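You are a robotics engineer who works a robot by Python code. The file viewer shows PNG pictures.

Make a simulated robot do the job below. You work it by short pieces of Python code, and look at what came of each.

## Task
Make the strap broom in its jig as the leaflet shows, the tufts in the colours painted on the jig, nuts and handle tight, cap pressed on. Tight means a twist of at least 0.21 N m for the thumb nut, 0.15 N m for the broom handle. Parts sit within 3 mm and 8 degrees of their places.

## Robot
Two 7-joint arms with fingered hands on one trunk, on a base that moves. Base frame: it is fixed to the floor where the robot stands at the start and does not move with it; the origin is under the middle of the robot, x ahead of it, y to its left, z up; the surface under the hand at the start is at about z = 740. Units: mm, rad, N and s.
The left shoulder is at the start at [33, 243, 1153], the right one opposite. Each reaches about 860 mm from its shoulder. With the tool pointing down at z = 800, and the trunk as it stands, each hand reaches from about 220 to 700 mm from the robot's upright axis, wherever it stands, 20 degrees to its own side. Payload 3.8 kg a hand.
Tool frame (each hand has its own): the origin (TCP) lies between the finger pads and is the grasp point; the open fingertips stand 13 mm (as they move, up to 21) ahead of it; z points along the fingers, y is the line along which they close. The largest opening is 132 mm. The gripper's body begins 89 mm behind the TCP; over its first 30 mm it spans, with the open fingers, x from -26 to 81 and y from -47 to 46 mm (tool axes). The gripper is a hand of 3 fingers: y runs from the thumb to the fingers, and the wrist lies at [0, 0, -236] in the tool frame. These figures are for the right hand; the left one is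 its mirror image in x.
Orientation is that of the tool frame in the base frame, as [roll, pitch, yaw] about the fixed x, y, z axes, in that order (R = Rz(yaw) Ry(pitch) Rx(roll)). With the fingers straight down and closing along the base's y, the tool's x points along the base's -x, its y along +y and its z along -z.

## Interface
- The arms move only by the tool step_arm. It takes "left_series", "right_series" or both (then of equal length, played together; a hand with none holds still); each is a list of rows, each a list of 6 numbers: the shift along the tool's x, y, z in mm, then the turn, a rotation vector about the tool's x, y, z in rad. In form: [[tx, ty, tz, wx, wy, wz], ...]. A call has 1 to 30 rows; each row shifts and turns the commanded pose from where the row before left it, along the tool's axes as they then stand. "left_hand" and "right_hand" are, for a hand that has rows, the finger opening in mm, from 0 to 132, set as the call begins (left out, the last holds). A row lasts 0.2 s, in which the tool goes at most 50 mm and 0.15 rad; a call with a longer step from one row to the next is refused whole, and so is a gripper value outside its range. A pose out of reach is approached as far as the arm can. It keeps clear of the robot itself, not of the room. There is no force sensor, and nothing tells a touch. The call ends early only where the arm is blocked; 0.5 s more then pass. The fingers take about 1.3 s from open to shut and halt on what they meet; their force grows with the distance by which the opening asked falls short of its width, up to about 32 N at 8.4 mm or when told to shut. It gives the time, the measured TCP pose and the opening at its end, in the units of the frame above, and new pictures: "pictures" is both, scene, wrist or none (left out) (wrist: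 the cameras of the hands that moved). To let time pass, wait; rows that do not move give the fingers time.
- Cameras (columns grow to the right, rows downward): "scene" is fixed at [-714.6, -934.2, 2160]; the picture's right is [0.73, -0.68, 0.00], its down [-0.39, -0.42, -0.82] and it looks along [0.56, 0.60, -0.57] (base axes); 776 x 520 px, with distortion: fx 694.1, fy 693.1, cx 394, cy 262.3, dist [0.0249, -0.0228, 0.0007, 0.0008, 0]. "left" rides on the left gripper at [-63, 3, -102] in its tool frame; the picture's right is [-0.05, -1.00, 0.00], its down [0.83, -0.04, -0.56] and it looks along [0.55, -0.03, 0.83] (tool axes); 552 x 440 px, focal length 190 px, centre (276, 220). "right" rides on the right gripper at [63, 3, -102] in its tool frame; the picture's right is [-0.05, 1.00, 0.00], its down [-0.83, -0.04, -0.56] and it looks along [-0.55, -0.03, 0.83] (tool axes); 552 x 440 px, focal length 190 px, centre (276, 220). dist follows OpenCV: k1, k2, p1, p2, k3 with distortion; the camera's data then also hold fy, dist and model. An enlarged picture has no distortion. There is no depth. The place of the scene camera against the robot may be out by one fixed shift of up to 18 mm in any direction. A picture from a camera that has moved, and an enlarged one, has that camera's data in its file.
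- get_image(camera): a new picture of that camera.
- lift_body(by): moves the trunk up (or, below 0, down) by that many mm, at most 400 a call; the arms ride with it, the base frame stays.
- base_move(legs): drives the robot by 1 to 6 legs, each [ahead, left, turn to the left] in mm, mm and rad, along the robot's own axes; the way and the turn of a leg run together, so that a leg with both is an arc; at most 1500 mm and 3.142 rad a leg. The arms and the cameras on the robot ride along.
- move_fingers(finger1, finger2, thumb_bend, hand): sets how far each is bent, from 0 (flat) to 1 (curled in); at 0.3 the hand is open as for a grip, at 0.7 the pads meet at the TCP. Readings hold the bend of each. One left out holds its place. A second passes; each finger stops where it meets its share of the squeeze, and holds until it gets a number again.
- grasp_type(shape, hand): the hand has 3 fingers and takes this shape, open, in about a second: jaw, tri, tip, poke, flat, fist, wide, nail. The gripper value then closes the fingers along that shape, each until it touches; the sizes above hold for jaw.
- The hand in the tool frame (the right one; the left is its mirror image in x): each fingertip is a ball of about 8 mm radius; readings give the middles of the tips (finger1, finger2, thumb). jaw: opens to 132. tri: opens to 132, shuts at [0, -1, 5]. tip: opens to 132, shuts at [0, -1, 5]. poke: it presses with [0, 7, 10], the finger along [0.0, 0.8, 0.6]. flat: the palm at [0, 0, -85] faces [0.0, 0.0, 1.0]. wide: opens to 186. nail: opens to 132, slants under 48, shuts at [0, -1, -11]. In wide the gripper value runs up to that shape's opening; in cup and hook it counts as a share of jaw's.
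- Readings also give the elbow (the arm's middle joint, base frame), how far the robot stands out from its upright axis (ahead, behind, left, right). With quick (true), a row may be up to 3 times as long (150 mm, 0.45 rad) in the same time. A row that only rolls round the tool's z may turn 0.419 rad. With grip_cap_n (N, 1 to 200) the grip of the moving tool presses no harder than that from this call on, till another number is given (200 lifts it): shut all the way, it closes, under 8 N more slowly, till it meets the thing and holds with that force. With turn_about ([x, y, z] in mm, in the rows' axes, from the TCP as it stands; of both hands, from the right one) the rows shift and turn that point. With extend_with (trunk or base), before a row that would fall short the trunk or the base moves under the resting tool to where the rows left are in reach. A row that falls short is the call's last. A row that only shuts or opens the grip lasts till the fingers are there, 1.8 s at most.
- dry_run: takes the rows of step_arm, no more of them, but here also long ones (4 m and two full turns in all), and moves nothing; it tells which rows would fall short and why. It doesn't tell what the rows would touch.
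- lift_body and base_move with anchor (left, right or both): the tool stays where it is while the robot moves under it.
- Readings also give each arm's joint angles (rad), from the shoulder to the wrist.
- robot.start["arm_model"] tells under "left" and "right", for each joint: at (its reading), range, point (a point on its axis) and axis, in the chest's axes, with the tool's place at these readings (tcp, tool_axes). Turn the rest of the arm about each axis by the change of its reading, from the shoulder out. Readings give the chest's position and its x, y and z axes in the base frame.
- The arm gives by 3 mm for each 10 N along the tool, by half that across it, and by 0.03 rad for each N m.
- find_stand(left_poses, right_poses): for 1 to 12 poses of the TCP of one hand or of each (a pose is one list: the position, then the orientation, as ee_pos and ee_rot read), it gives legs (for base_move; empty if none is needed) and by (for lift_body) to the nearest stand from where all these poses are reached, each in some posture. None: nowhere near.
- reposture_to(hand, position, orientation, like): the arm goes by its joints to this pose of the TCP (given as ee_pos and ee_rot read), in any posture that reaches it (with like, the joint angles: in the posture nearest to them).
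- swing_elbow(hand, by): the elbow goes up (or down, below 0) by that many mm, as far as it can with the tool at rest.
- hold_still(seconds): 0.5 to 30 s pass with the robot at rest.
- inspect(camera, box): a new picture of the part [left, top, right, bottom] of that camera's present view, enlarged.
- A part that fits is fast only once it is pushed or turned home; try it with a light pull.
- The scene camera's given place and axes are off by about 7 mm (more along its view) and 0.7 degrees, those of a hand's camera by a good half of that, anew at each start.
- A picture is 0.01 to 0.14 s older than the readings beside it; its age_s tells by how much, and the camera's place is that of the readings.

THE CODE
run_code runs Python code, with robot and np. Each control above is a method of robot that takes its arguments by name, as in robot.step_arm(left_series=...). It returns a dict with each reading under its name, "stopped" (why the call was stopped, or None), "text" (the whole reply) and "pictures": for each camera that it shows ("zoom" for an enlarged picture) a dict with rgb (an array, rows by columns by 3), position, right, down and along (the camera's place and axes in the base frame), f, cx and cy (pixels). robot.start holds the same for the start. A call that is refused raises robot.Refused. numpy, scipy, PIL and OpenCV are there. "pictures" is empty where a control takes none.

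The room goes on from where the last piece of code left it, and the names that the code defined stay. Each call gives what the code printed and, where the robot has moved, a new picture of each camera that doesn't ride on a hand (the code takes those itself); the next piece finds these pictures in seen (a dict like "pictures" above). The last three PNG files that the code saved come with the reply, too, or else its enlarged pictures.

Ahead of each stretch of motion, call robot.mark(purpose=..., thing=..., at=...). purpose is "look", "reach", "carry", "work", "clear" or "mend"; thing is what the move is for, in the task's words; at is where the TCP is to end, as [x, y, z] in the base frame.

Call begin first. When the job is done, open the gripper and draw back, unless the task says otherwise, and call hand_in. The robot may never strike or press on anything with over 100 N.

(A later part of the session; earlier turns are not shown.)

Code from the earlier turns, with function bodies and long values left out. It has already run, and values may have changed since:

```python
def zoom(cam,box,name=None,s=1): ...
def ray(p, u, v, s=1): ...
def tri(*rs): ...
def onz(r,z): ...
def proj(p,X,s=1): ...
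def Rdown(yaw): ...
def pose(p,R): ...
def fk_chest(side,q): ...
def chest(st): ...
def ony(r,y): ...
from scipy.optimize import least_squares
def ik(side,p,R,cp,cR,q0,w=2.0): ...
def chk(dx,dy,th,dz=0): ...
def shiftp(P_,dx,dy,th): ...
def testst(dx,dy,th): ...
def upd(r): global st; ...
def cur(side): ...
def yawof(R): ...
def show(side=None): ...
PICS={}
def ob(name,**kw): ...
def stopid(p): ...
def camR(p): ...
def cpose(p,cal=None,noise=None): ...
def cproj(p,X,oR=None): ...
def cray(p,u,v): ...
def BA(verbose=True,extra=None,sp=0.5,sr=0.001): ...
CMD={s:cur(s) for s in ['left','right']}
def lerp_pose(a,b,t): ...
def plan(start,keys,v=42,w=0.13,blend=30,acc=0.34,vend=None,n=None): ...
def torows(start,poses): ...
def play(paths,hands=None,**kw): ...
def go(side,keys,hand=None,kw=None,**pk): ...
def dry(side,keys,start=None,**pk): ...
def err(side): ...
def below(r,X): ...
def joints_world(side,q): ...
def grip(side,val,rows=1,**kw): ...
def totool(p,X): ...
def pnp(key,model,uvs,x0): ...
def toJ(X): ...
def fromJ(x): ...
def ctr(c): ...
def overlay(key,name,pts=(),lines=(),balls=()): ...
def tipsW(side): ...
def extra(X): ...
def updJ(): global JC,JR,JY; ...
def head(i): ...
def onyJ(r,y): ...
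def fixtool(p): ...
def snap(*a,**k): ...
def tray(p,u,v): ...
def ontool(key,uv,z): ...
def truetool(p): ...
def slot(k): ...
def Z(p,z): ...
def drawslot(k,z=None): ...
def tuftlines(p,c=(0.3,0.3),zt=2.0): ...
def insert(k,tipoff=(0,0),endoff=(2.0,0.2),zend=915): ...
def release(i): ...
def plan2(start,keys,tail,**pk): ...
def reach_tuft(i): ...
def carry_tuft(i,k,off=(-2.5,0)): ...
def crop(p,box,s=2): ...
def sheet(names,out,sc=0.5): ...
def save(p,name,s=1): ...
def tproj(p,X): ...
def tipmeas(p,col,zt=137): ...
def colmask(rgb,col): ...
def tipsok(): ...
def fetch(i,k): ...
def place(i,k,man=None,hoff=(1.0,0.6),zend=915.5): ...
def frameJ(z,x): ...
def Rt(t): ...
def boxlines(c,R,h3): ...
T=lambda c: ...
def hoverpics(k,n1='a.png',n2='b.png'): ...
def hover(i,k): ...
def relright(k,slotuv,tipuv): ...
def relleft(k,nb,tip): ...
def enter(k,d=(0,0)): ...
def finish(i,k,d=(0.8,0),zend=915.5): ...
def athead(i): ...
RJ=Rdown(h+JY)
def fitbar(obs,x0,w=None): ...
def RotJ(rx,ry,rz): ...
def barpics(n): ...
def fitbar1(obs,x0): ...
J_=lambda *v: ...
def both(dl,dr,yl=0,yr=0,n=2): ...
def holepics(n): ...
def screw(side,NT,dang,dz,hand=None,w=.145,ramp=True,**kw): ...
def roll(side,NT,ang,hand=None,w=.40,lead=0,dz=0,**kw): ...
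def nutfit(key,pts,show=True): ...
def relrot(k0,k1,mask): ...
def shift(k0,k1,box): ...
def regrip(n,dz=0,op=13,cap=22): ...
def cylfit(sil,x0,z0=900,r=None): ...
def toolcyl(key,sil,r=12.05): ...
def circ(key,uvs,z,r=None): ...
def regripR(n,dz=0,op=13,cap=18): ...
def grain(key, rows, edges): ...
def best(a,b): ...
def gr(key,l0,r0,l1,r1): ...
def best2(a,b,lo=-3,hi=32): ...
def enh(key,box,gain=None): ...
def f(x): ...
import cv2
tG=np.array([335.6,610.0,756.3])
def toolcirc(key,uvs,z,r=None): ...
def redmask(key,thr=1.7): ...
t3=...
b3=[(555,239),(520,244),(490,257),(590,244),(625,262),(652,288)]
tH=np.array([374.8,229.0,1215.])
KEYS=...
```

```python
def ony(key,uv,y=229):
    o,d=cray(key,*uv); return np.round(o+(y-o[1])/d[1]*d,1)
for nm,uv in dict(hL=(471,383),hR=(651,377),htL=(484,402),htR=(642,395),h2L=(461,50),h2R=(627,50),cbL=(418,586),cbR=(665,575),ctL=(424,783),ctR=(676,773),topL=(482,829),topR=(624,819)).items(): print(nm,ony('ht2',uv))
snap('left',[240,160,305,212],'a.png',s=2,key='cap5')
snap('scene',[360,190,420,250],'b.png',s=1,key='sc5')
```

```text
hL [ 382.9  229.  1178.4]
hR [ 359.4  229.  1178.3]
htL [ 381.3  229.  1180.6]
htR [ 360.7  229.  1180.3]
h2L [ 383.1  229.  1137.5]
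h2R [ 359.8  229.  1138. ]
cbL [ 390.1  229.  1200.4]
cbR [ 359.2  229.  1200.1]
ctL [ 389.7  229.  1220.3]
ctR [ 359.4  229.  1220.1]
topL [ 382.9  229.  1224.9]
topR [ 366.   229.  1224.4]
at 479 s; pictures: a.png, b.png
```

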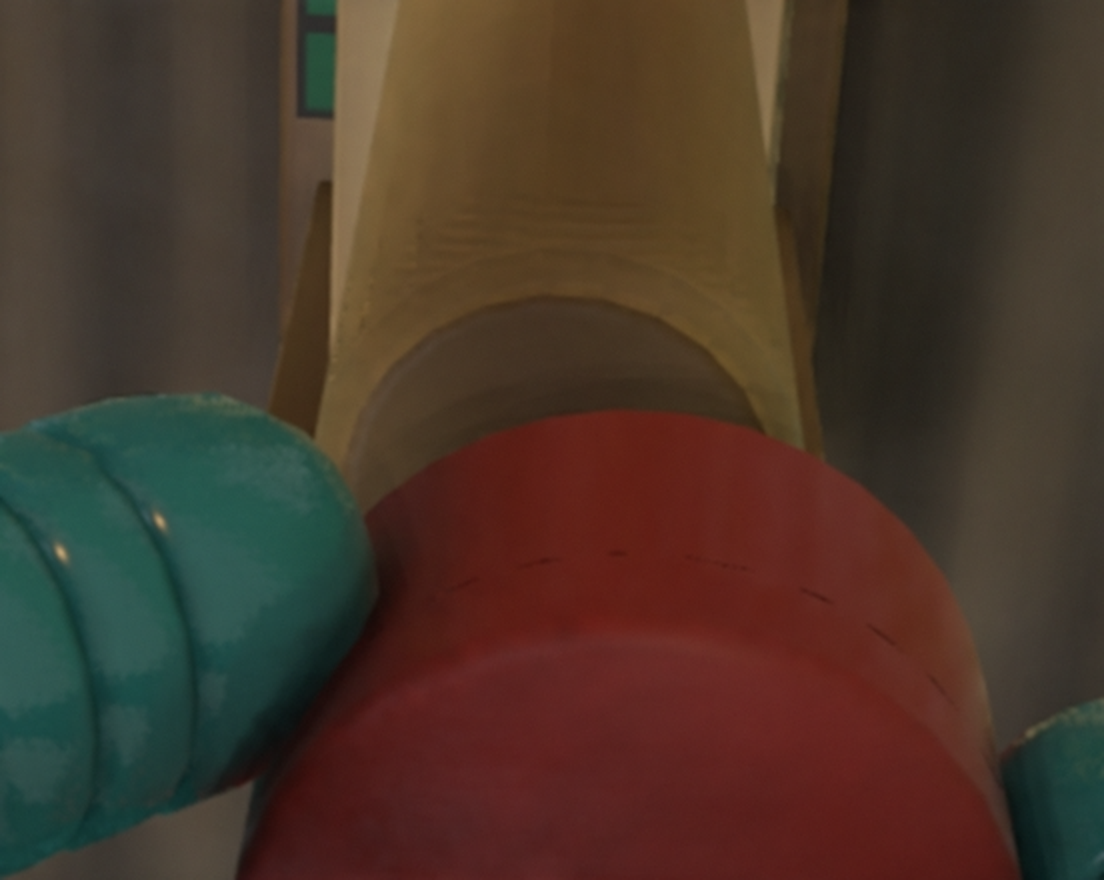

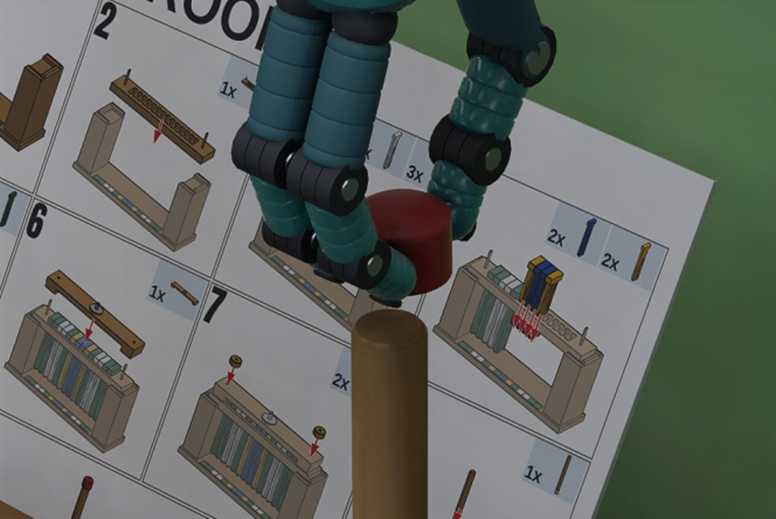

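```python
ht=[(351,446),(364,408),(385,375),(415,343),(452,318),(500,302),(560,295),(620,305),(670,327),(712,358),(742,395),(760,428)]
cb=[(368,512),(400,485),(445,456),(490,436),(560,416),(630,410),(700,416),(760,432),(820,459),(880,503),(925,555)]
for z in (33.6,35.6,37.6): print('handle',z,toolcirc('cap5',ht,z))
for z in (13.8,15.8,17.8): print('cap',z,toolcirc('cap5',cb,z,r=15.2),toolcirc('cap5',cb,z)[0])
toolcyl('cap5',[(399,10),(322,420),(749,10),(801,430)],r=12.0)
t4=[(427,526),(434,566),(468,614),(511,637),(556,644),(606,635),(651,607),(678,565),(686,528),(672,484),(627,445),(556,425),(486,445),(442,484)]
print(toolcirc('cap4',t4,-4))
# scene check
def sc(uv,z): return np.round(onz(cray('sc5',*uv),z),1)
o,d1=cray('sc5',351,335);o,d2=cray('sc5',427,335);print('handle mid',sc((389,332),1178))
print(sc((452,270),1200),sc((452,270),1203))
```

```text
handle 33.6 (array([-3.7,  5. , 10.1]), array([-0.1, -0. , -0. ,  0. ,  0.1, -0. ,  0. , -0. , -0.1, -0. , -0. ,  0.1]))
handle 35.6 (array([-2.8,  5. , 10.2]), array([-0.1, -0. , -0. ,  0. ,  0.1, -0. ,  0. , -0. , -0.1, -0. , -0. ,  0.1]))
handle 37.6 (array([-1.9,  5. , 10.4]), array([-0.1, -0. , -0. ,  0. ,  0.1, -0. ,  0. , -0. , -0.1, -0. , -0. ,  0.1]))
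cap 13.8 (array([-1.5,  1.6,  0. ]), array([-0. , -0. , -0. , -0. ,  0. ,  0. ,  0. ,  0. ,  0. , -0. , -0.1])) [-1.8  1.6 14.9]
cap 15.8 (array([-0.7,  1.6,  0. ]), array([ 0., -0., -0., -0., -0., -0.,  0.,  0.,  0.,  0., -0.])) [-0.7  1.6 15.2]
cap 17.8 (array([0.1, 1.5, 0. ]), array([ 0.1,  0. ,  0. , -0. , -0. , -0. , -0. , -0. ,  0. ,  0. ,  0. ])) [ 0.4  1.5 15.4]
cap5 axis at TCP [-2.1  4.8] lean [-0.0004, 0.0024] res [ 0.  0. -0. -0.]
(array([-0.6,  1.8, 15.2]), array([ 0.1, -0.2,  0. ,  0.1,  0.1,  0. , -0.1, -0.2,  0.1,  0.2, -0.1,  0.2, -0.1,  0. ]))
handle mid [ 372.3  231.6 1178. ]
[ 387.1  218.8 1200. ] [ 383.6  215.2 1203. ]
at 479 s; pictures: none, as the robot has not moved
```

```python
t1=tH+[-3.45,1.6,-16.8]
go('left',[(t1+[0,0,6],RJ),(t1,RJ)],v=12,vend=3,blend=4)
show('left')
snap('left',[236,160,316,224],'a.png',s=2,key='cap6')
snap('right',[235,290,335,370],'b.png',s=2,key='ht3')
```

```text
left [ 372.2  230.4 1200.1] yaw 1.6506 z-axis [0.0013, 0.0031, -1.0] open 25.4 tips [[-12.0, 19.5, 4.7], [12.6, 19.2, 4.6], [0.0, -21.1, 3.6]] q [2.44, 0.9, -1.31, 1.87, -0.84, 1.66, 1.64] t 480.1
at 480 s; pictures: scene, a.png, b.png
```

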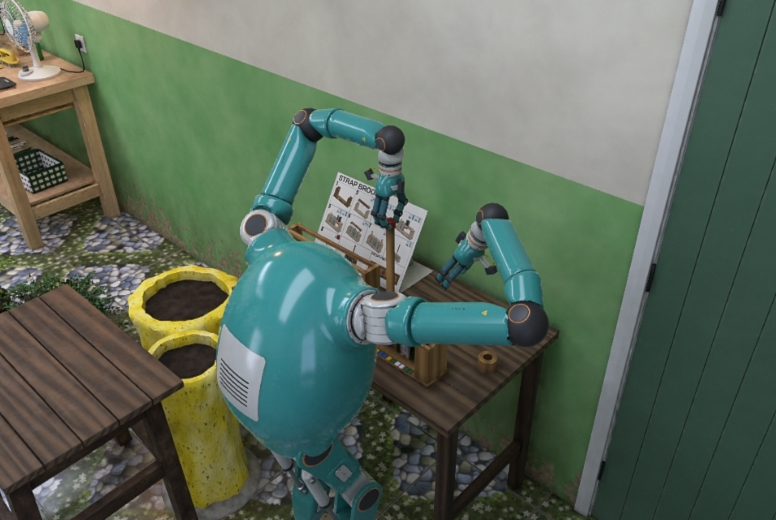

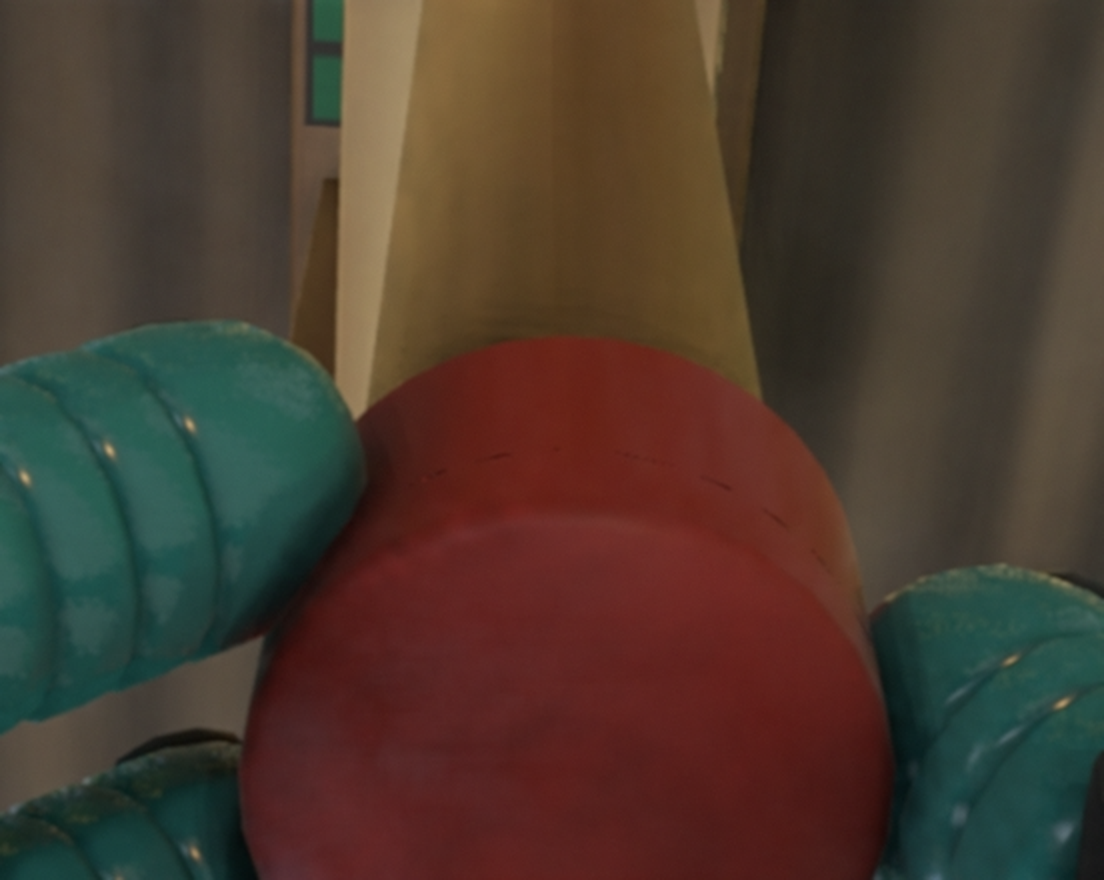

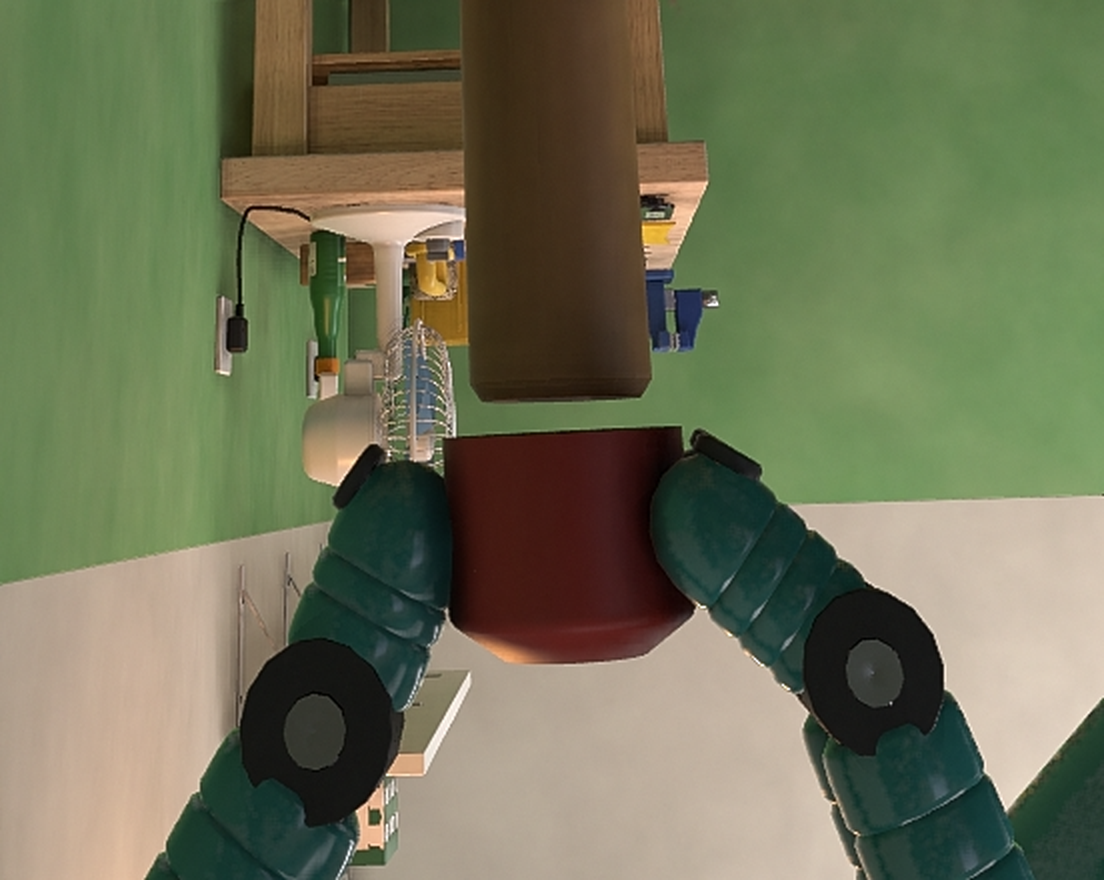

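```python
for nm,uv in dict(hL=(472,383),hR=(652,377),cbL=(443,438),cbR=(682,427)).items(): print(nm,ony('ht3',uv))
toolcyl('cap6',[(421,10),(370,390),(696,10),(760,385)],r=12.0)
cb=[(360,416),(390,392),(430,368),(480,347),(520,339),(570,336),(630,342),(690,359),(750,393),(800,436)]
print(toolcirc('cap6',cb,15.8,r=15.2))
```

```text
hL [ 382.8  229.  1178.3]
hR [ 359.3  229.  1178.2]
cbL [ 386.8  229.  1184.4]
cbR [ 355.8  229.  1183.9]
cap6 axis at TCP [-0.4  1.3] lean [0.0031, 0.0051] res [-0. -0.  0.  0.]
(array([-0.6,  1.4,  0. ]), array([ 0. , -0. , -0. ,  0.1,  0. , -0. , -0.1, -0. , -0. ,  0.1]))
at 480 s; pictures: none, as the robot has not moved
```

```python
t2=t1+[-0.2,0,-16]
go('left',[(t2,RJ)],v=5,vend=3)
show('left')
snap('left',[236,160,316,224],'a.png',s=2,key='cap7')
snap('right',[235,290,335,370],'b.png',s=2,key='ht4')
```

```text
left [ 373.2  230.3 1183.5] yaw 1.6486 z-axis [0.0014, 0.0031, -1.0] open 24.5 tips [[-12.0, 19.5, 4.7], [11.8, 18.5, 4.2], [0.2, -19.3, 3.9]] q [2.42, 0.9, -1.32, 1.91, -0.86, 1.63, 1.65] t 481.4
at 481 s; pictures: scene, a.png, b.png
```

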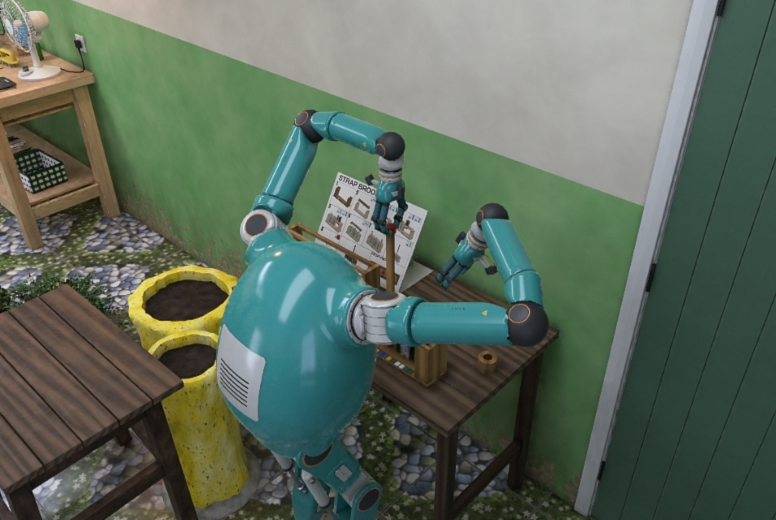

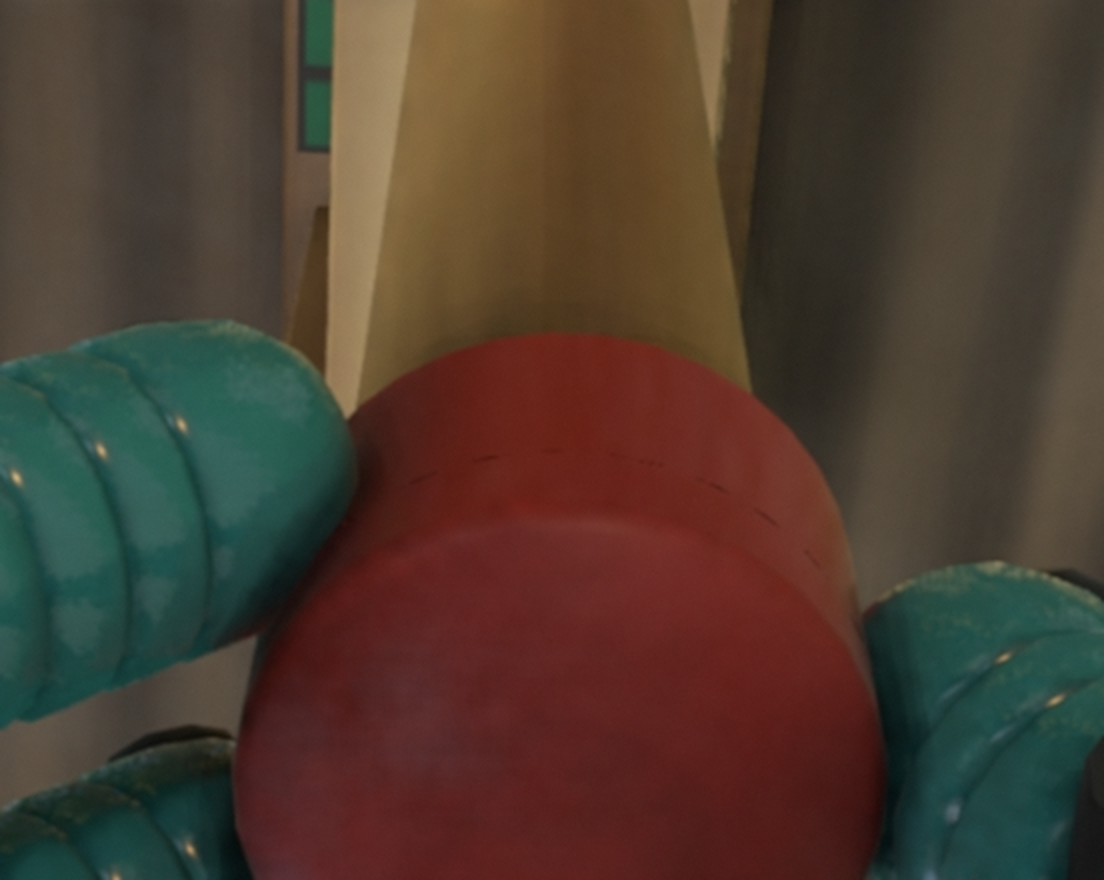

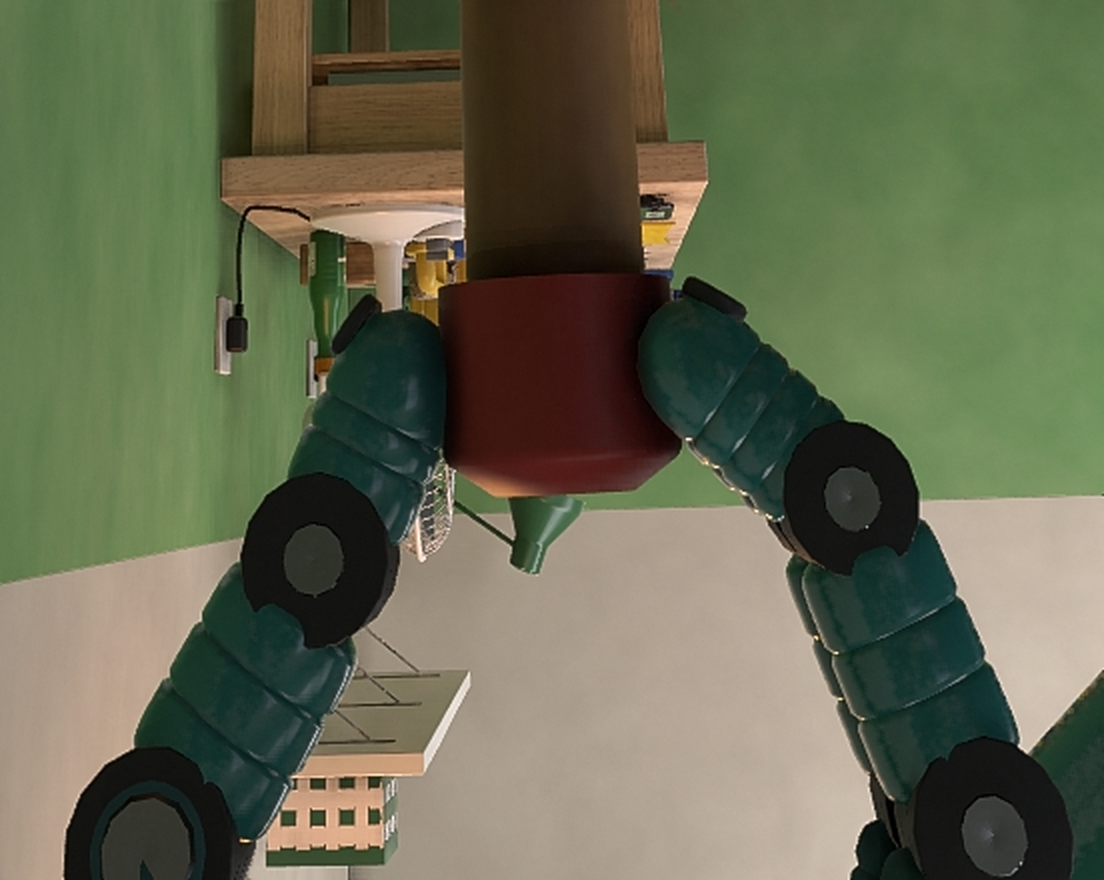

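```python
for nm,uv in dict(cbL=(439,287),cbR=(668,278),topL=(497,497),topR=(632,490)).items(): print(nm,ony('ht4',uv))
robot.mark(purpose='work',thing='red cap',at=[372,230.5,1175])
t3=t2+[0,0,-8]
try: go('left',[(t3,RJ)],v=3,vend=2)
except RuntimeError as e: print(e)
show('left');print(cur('left')[0]-CMD['left'][0])
snap('left',[236,160,316,224],'a.png',s=2,key='cap8')
snap('right',[235,290,335,370],'b.png',s=2,key='ht5')
```

```text
cbL [ 386.8  229.  1167. ]
cbR [ 356.2  229.  1166.7]
topL [ 380.   229.  1191.1]
topR [ 362.7  229.  1190.8]
left [ 372.3  229.3 1178.5] yaw 1.6496 z-axis [0.0035, 0.0013, -1.0] open 24.8 tips [[-12.0, 19.5, 4.7], [11.6, 18.3, 3.0], [0.5, -20.0, 3.1]] q [2.39, 0.9, -1.32, 1.92, -0.88, 1.61, 1.65] t 482.7
[ 1.1 -1.3  4.3]
at 483 s; pictures: scene, a.png, b.png
```

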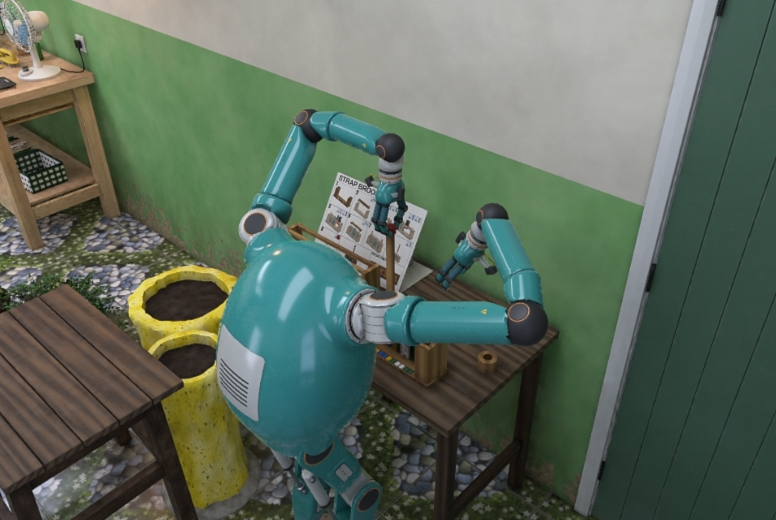

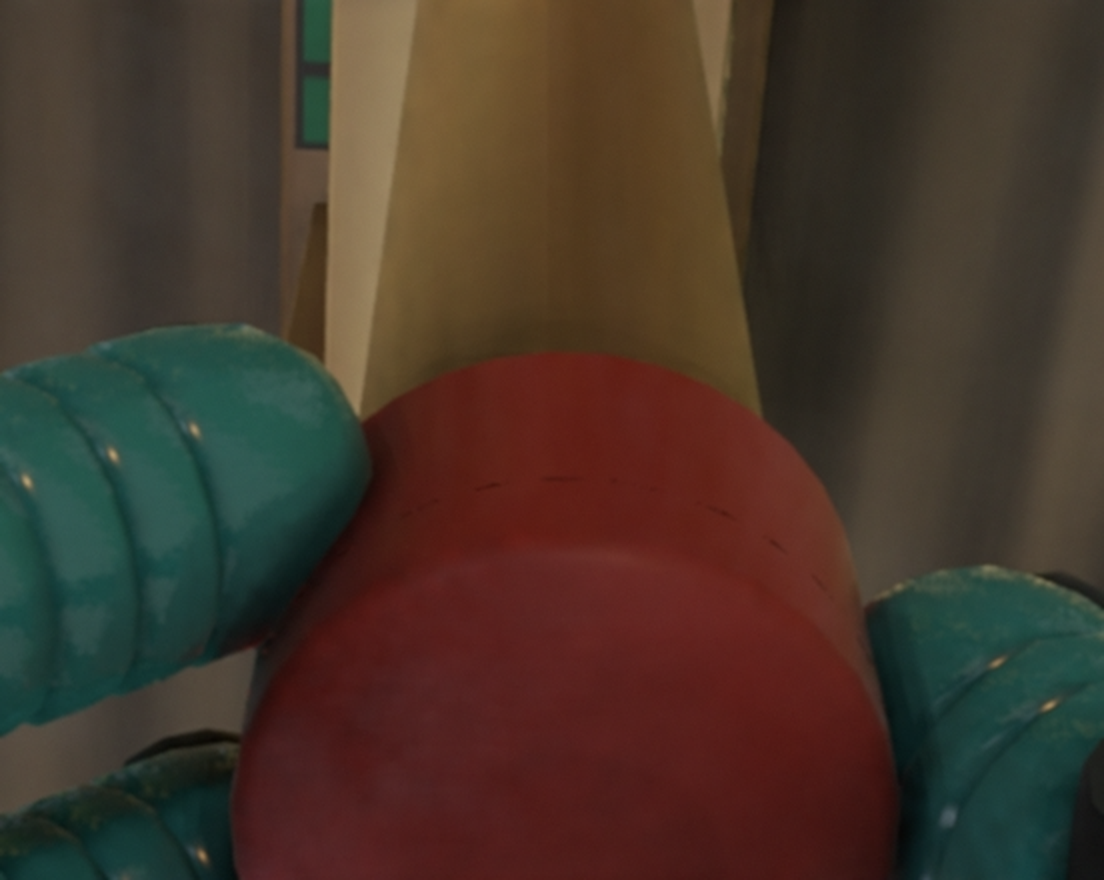

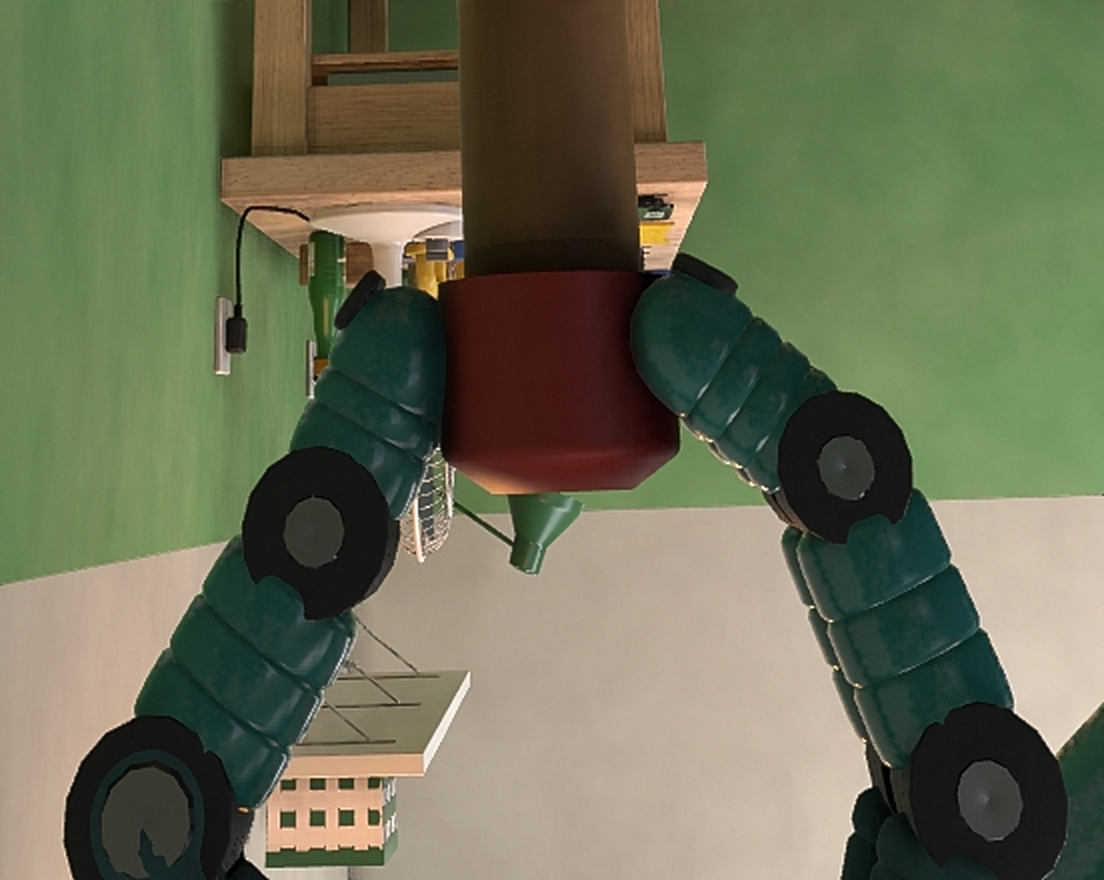

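```python
t4=np.array([t3[0],t3[1],1109.])
r=dry('left',[(Z(t4,1088),RJ)])
ps=[CMD['left']]+plan(CMD['left'],[(t4,RJ)],v=20,vend=5)
play({'left':ps},{'left':52})
show('left');print(cur('left')[0]-CMD['left'][0])
snap('left',None,'a.png',s=2,key='cap9')
snap('right',[235,290,335,370],'b.png',s=2,key='ht6')
```

```text
5 rows: every row is in reach
left fingertips at the last pose, as now bent (base frame): [[353.0, 240.0, 1083.0], [356.0, 216.0, 1084.0], [393.0, 231.0, 1085.0]]
left [ 374.3  228.3 1109.7] yaw 1.6486 z-axis [0.0033, 0.0033, -1.0] open 52.4 tips [[-11.5, 34.1, 5.0], [12.0, 34.6, 5.6], [0.4, -35.0, 4.0]] q [2.29, 0.88, -1.38, 2.05, -1.0, 1.47, 1.72] t 485.2
[ 3.1 -2.3  0.7]
at 485 s; pictures: scene, a.png, b.png
```

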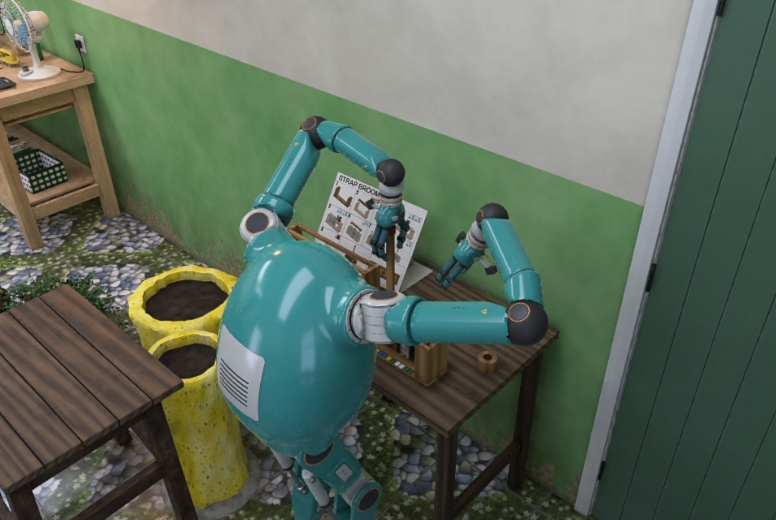

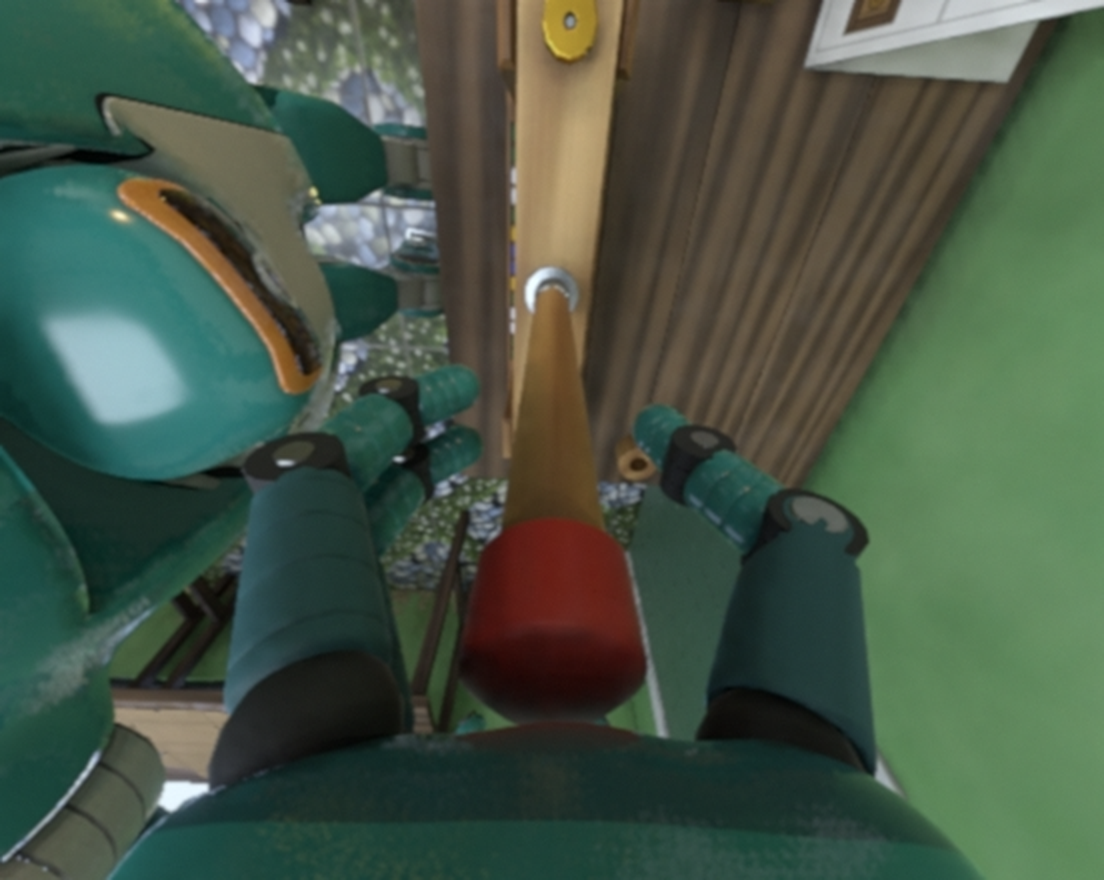

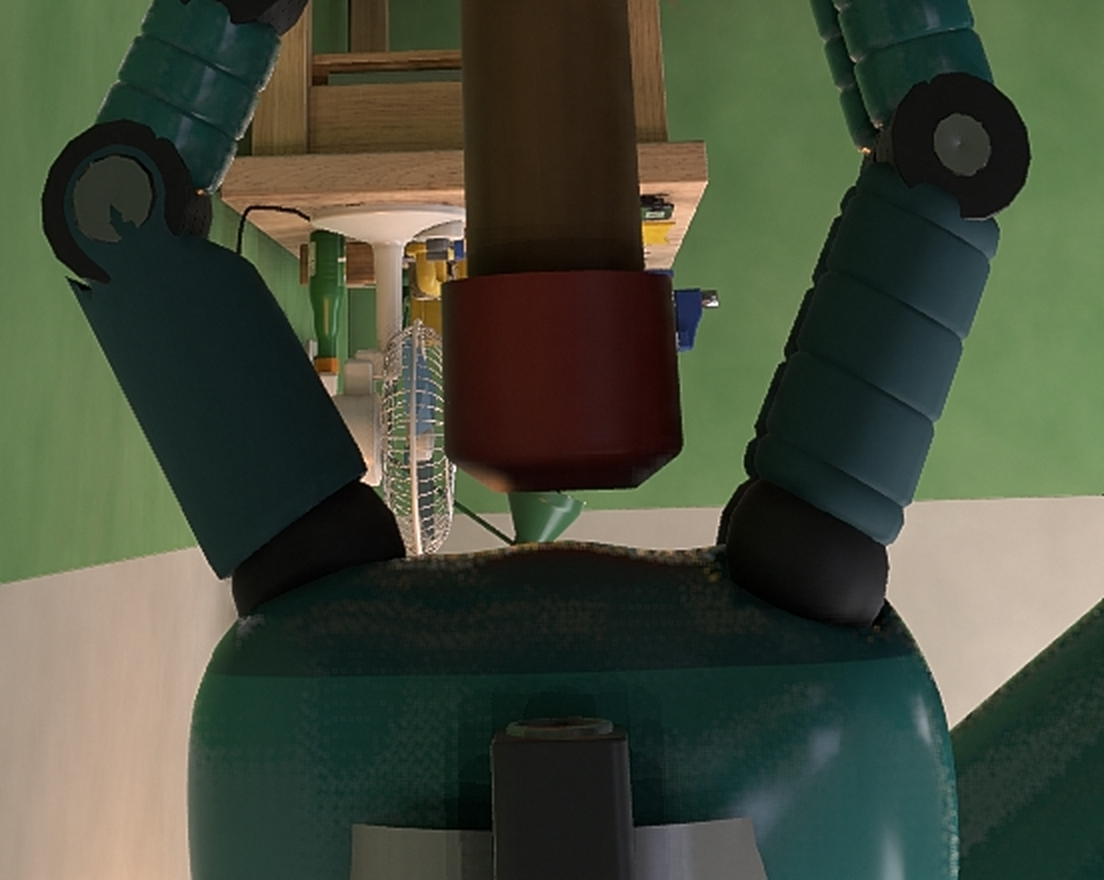

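```python
robot.mark(purpose='work',thing='red cap',at=[372,230,1103])
t5=Z(t4,1090.0)
ps=plan(CMD['left'],[(t5,RJ)],v=4,vend=2)
r=upd(robot.step_arm(left_series=torows(CMD['left'],ps)))
CMD['left']=ps[-1]
print(r['text'][:300])
show('left');print(cur('left')[0]-CMD['left'][0])
snap('left',None,'a.png',s=2,key='cap10')
snap('right',[235,290,335,370],'b.png',s=2,key='ht7')
```

```text
t: 486.8
left_ee_pos: [372.3, 229.4, 1099.4]
left_ee_rot: [-3.134, -0.005, -1.492]
left_opening: 52.4
left_shape: jaw
left_bend: [0.55, 0.54, 0.54]
left_fingertips: [[-11.5, 34.1, 5.0], [12.0, 34.6, 5.6], [0.4, -35.0, 4.0]]
left_joint angles: [2.272, 0.885, -1.391, 2.079, -1.028, 1.447, 1.731]
left_
left [ 372.3  229.4 1099.4] yaw 1.6496 z-axis [0.008, -0.0044, -1.0] open 52.4 tips [[-11.5, 34.1, 5.0], [12.0, 34.6, 5.6], [0.4, -35.0, 4.0]] q [2.27, 0.88, -1.39, 2.08, -1.03, 1.45, 1.73] t 486.8
[ 1.1 -1.2  9.4]
at 487 s; pictures: scene, a.png, b.png
```

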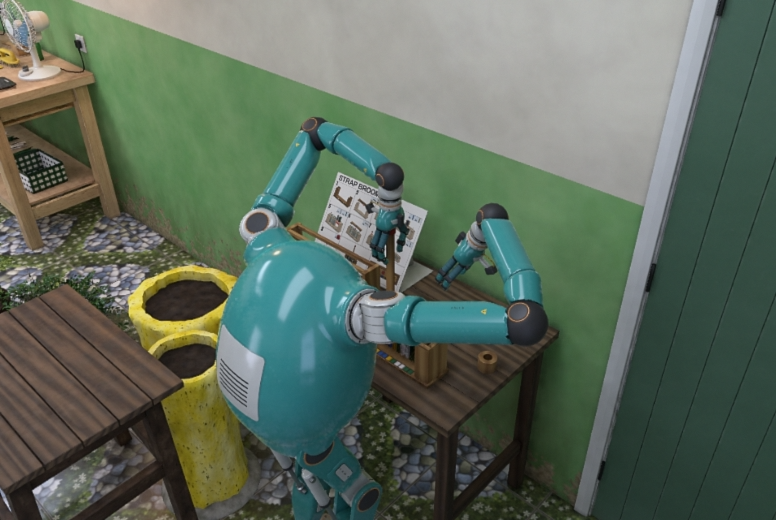

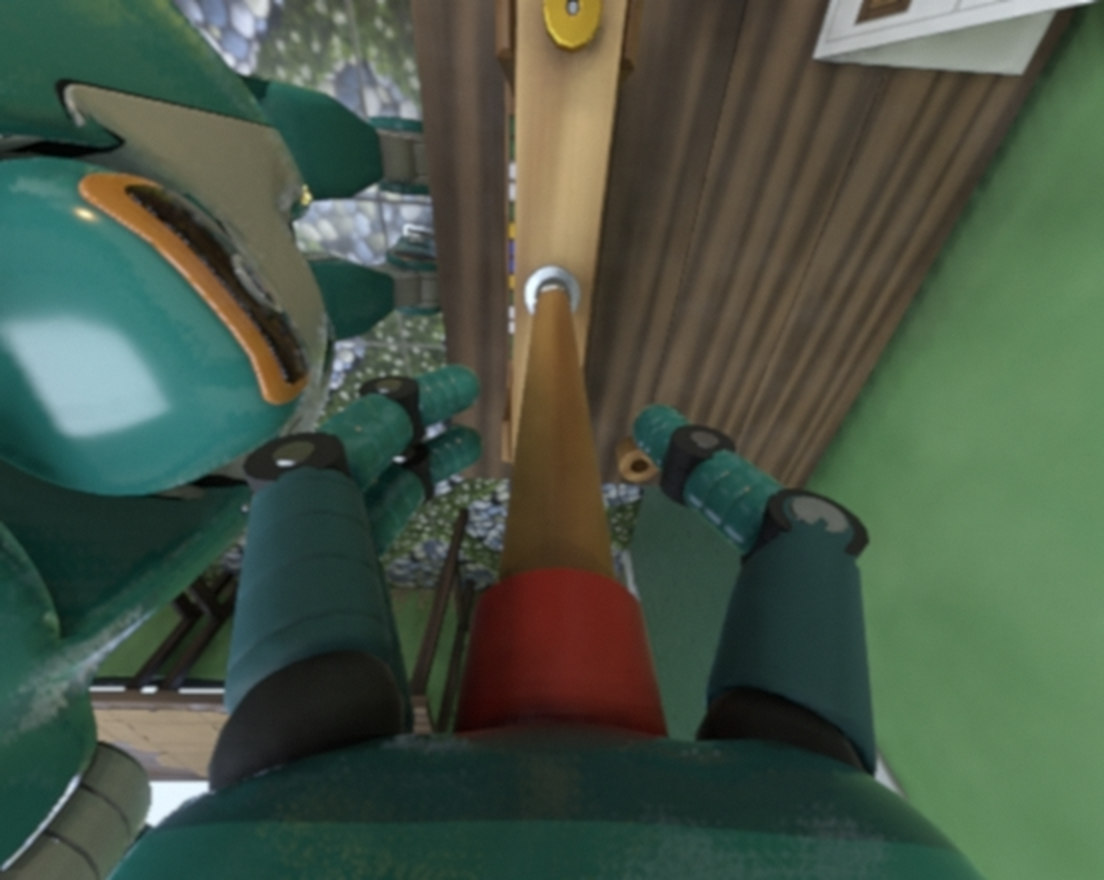

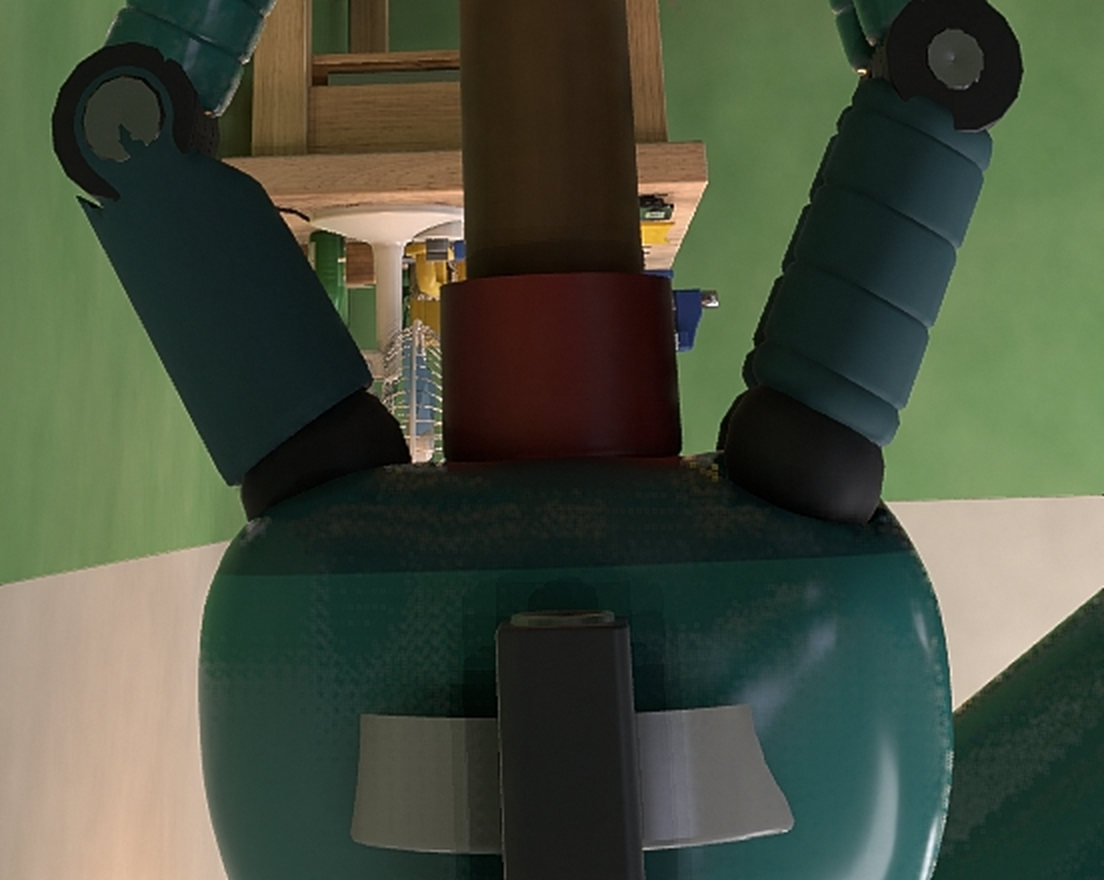

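```python
t6=Z(t4,1084.0)
ps=plan(CMD['left'],[(t6,RJ)],v=3,vend=2)
r=upd(robot.step_arm(left_series=torows(CMD['left'],ps)))
CMD['left']=ps[-1]
show('left');print(cur('left')[0]-CMD['left'][0]);show('right')
snap('right',[235,290,335,370],'b.png',s=2,key='ht8')
```

```text
left [ 373.3  228.  1097.6] yaw 1.6527 z-axis [0.0093, -0.0083, -0.9999] open 52.4 tips [[-11.5, 34.1, 5.0], [12.0, 34.6, 5.6], [0.4, -35.0, 4.0]] q [2.27, 0.88, -1.39, 2.08, -1.03, 1.44, 1.73] t 488.1
[ 2.1 -2.6 13.6]
right [ 387.5   15.  1123.1] yaw 1.6380 z-axis [-0.0335, 0.4292, -0.9026] open 60.0 tips [[11.5, 37.9, 5.1], [-12.6, 37.9, 5.2], [0.5, -39.3, 4.4]] q [1.63, 1.65, -0.88, 2.2, 2.3, -1.4, -2.17] t 488.1
at 488 s; pictures: scene, b.png
```

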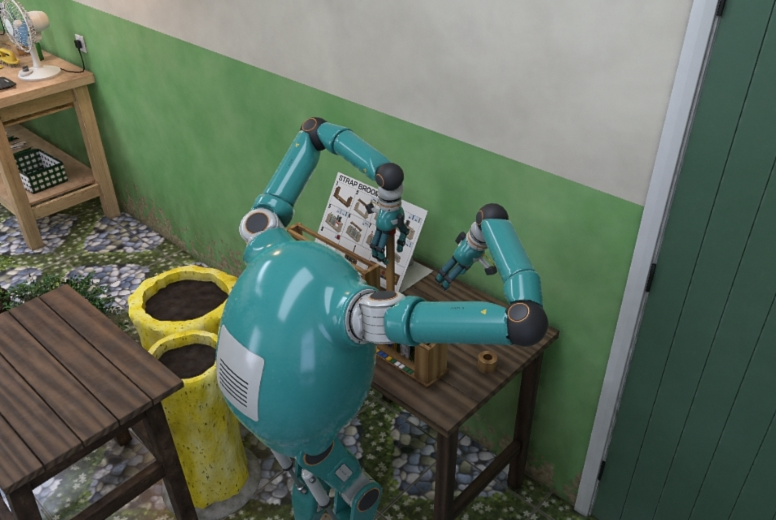

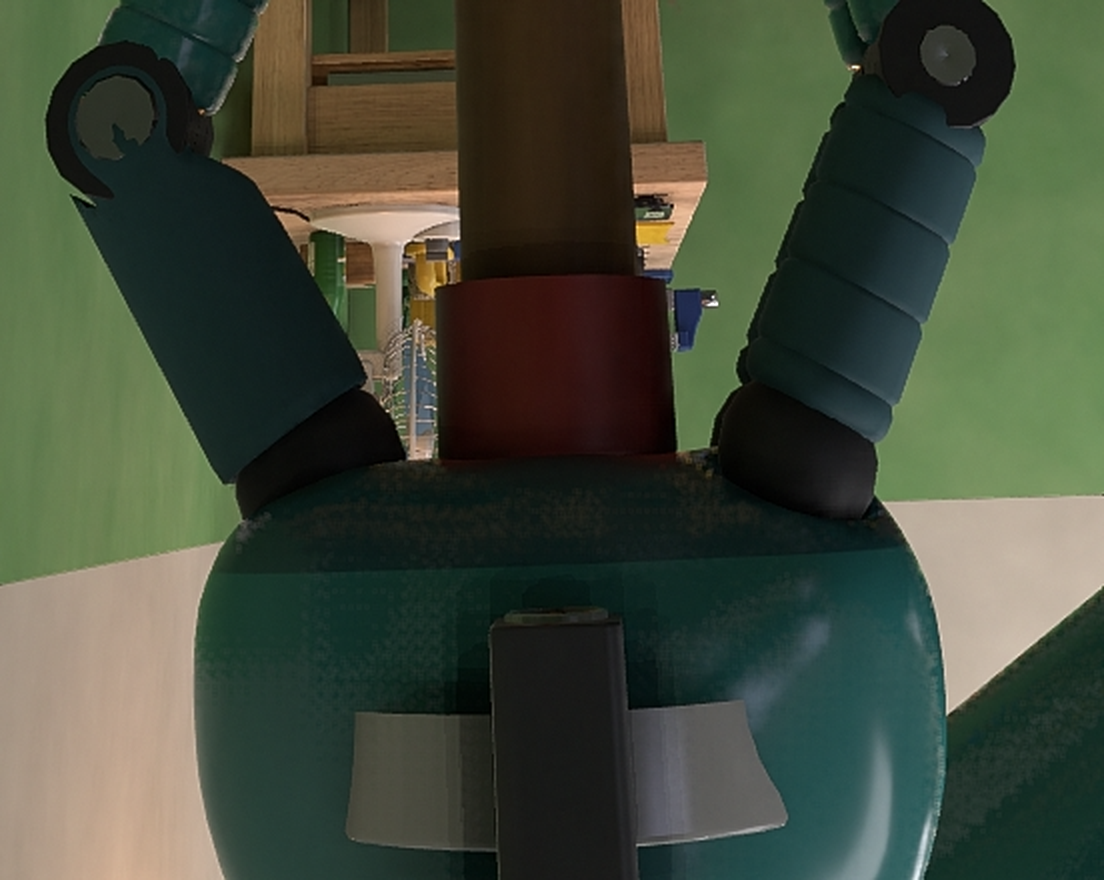

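```python
robot.mark(purpose='work',thing='red cap',at=[372,230,1187])
t7=t2+[0.2,0,-1]
go('left',[(Z(t7,1112),RJ),(t7,RJ)],hand=38,v=22,vend=4)
show('left')
snap('right',[235,290,335,370],'a.png',s=2,key='ht9')
snap('left',[236,160,316,224],'b.png',s=2,key='cap11')
```

```text
left [ 372.7  230.8 1180.6] yaw 1.6496 z-axis [0.0043, 0.0034, -1.0] open 37.6 tips [[-11.4, 25.8, 4.9], [12.0, 27.6, 5.2], [-0.4, -28.3, 3.6]] q [2.39, 0.9, -1.32, 1.91, -0.88, 1.62, 1.65] t 490.0
at 490 s; pictures: scene, a.png, b.png
```

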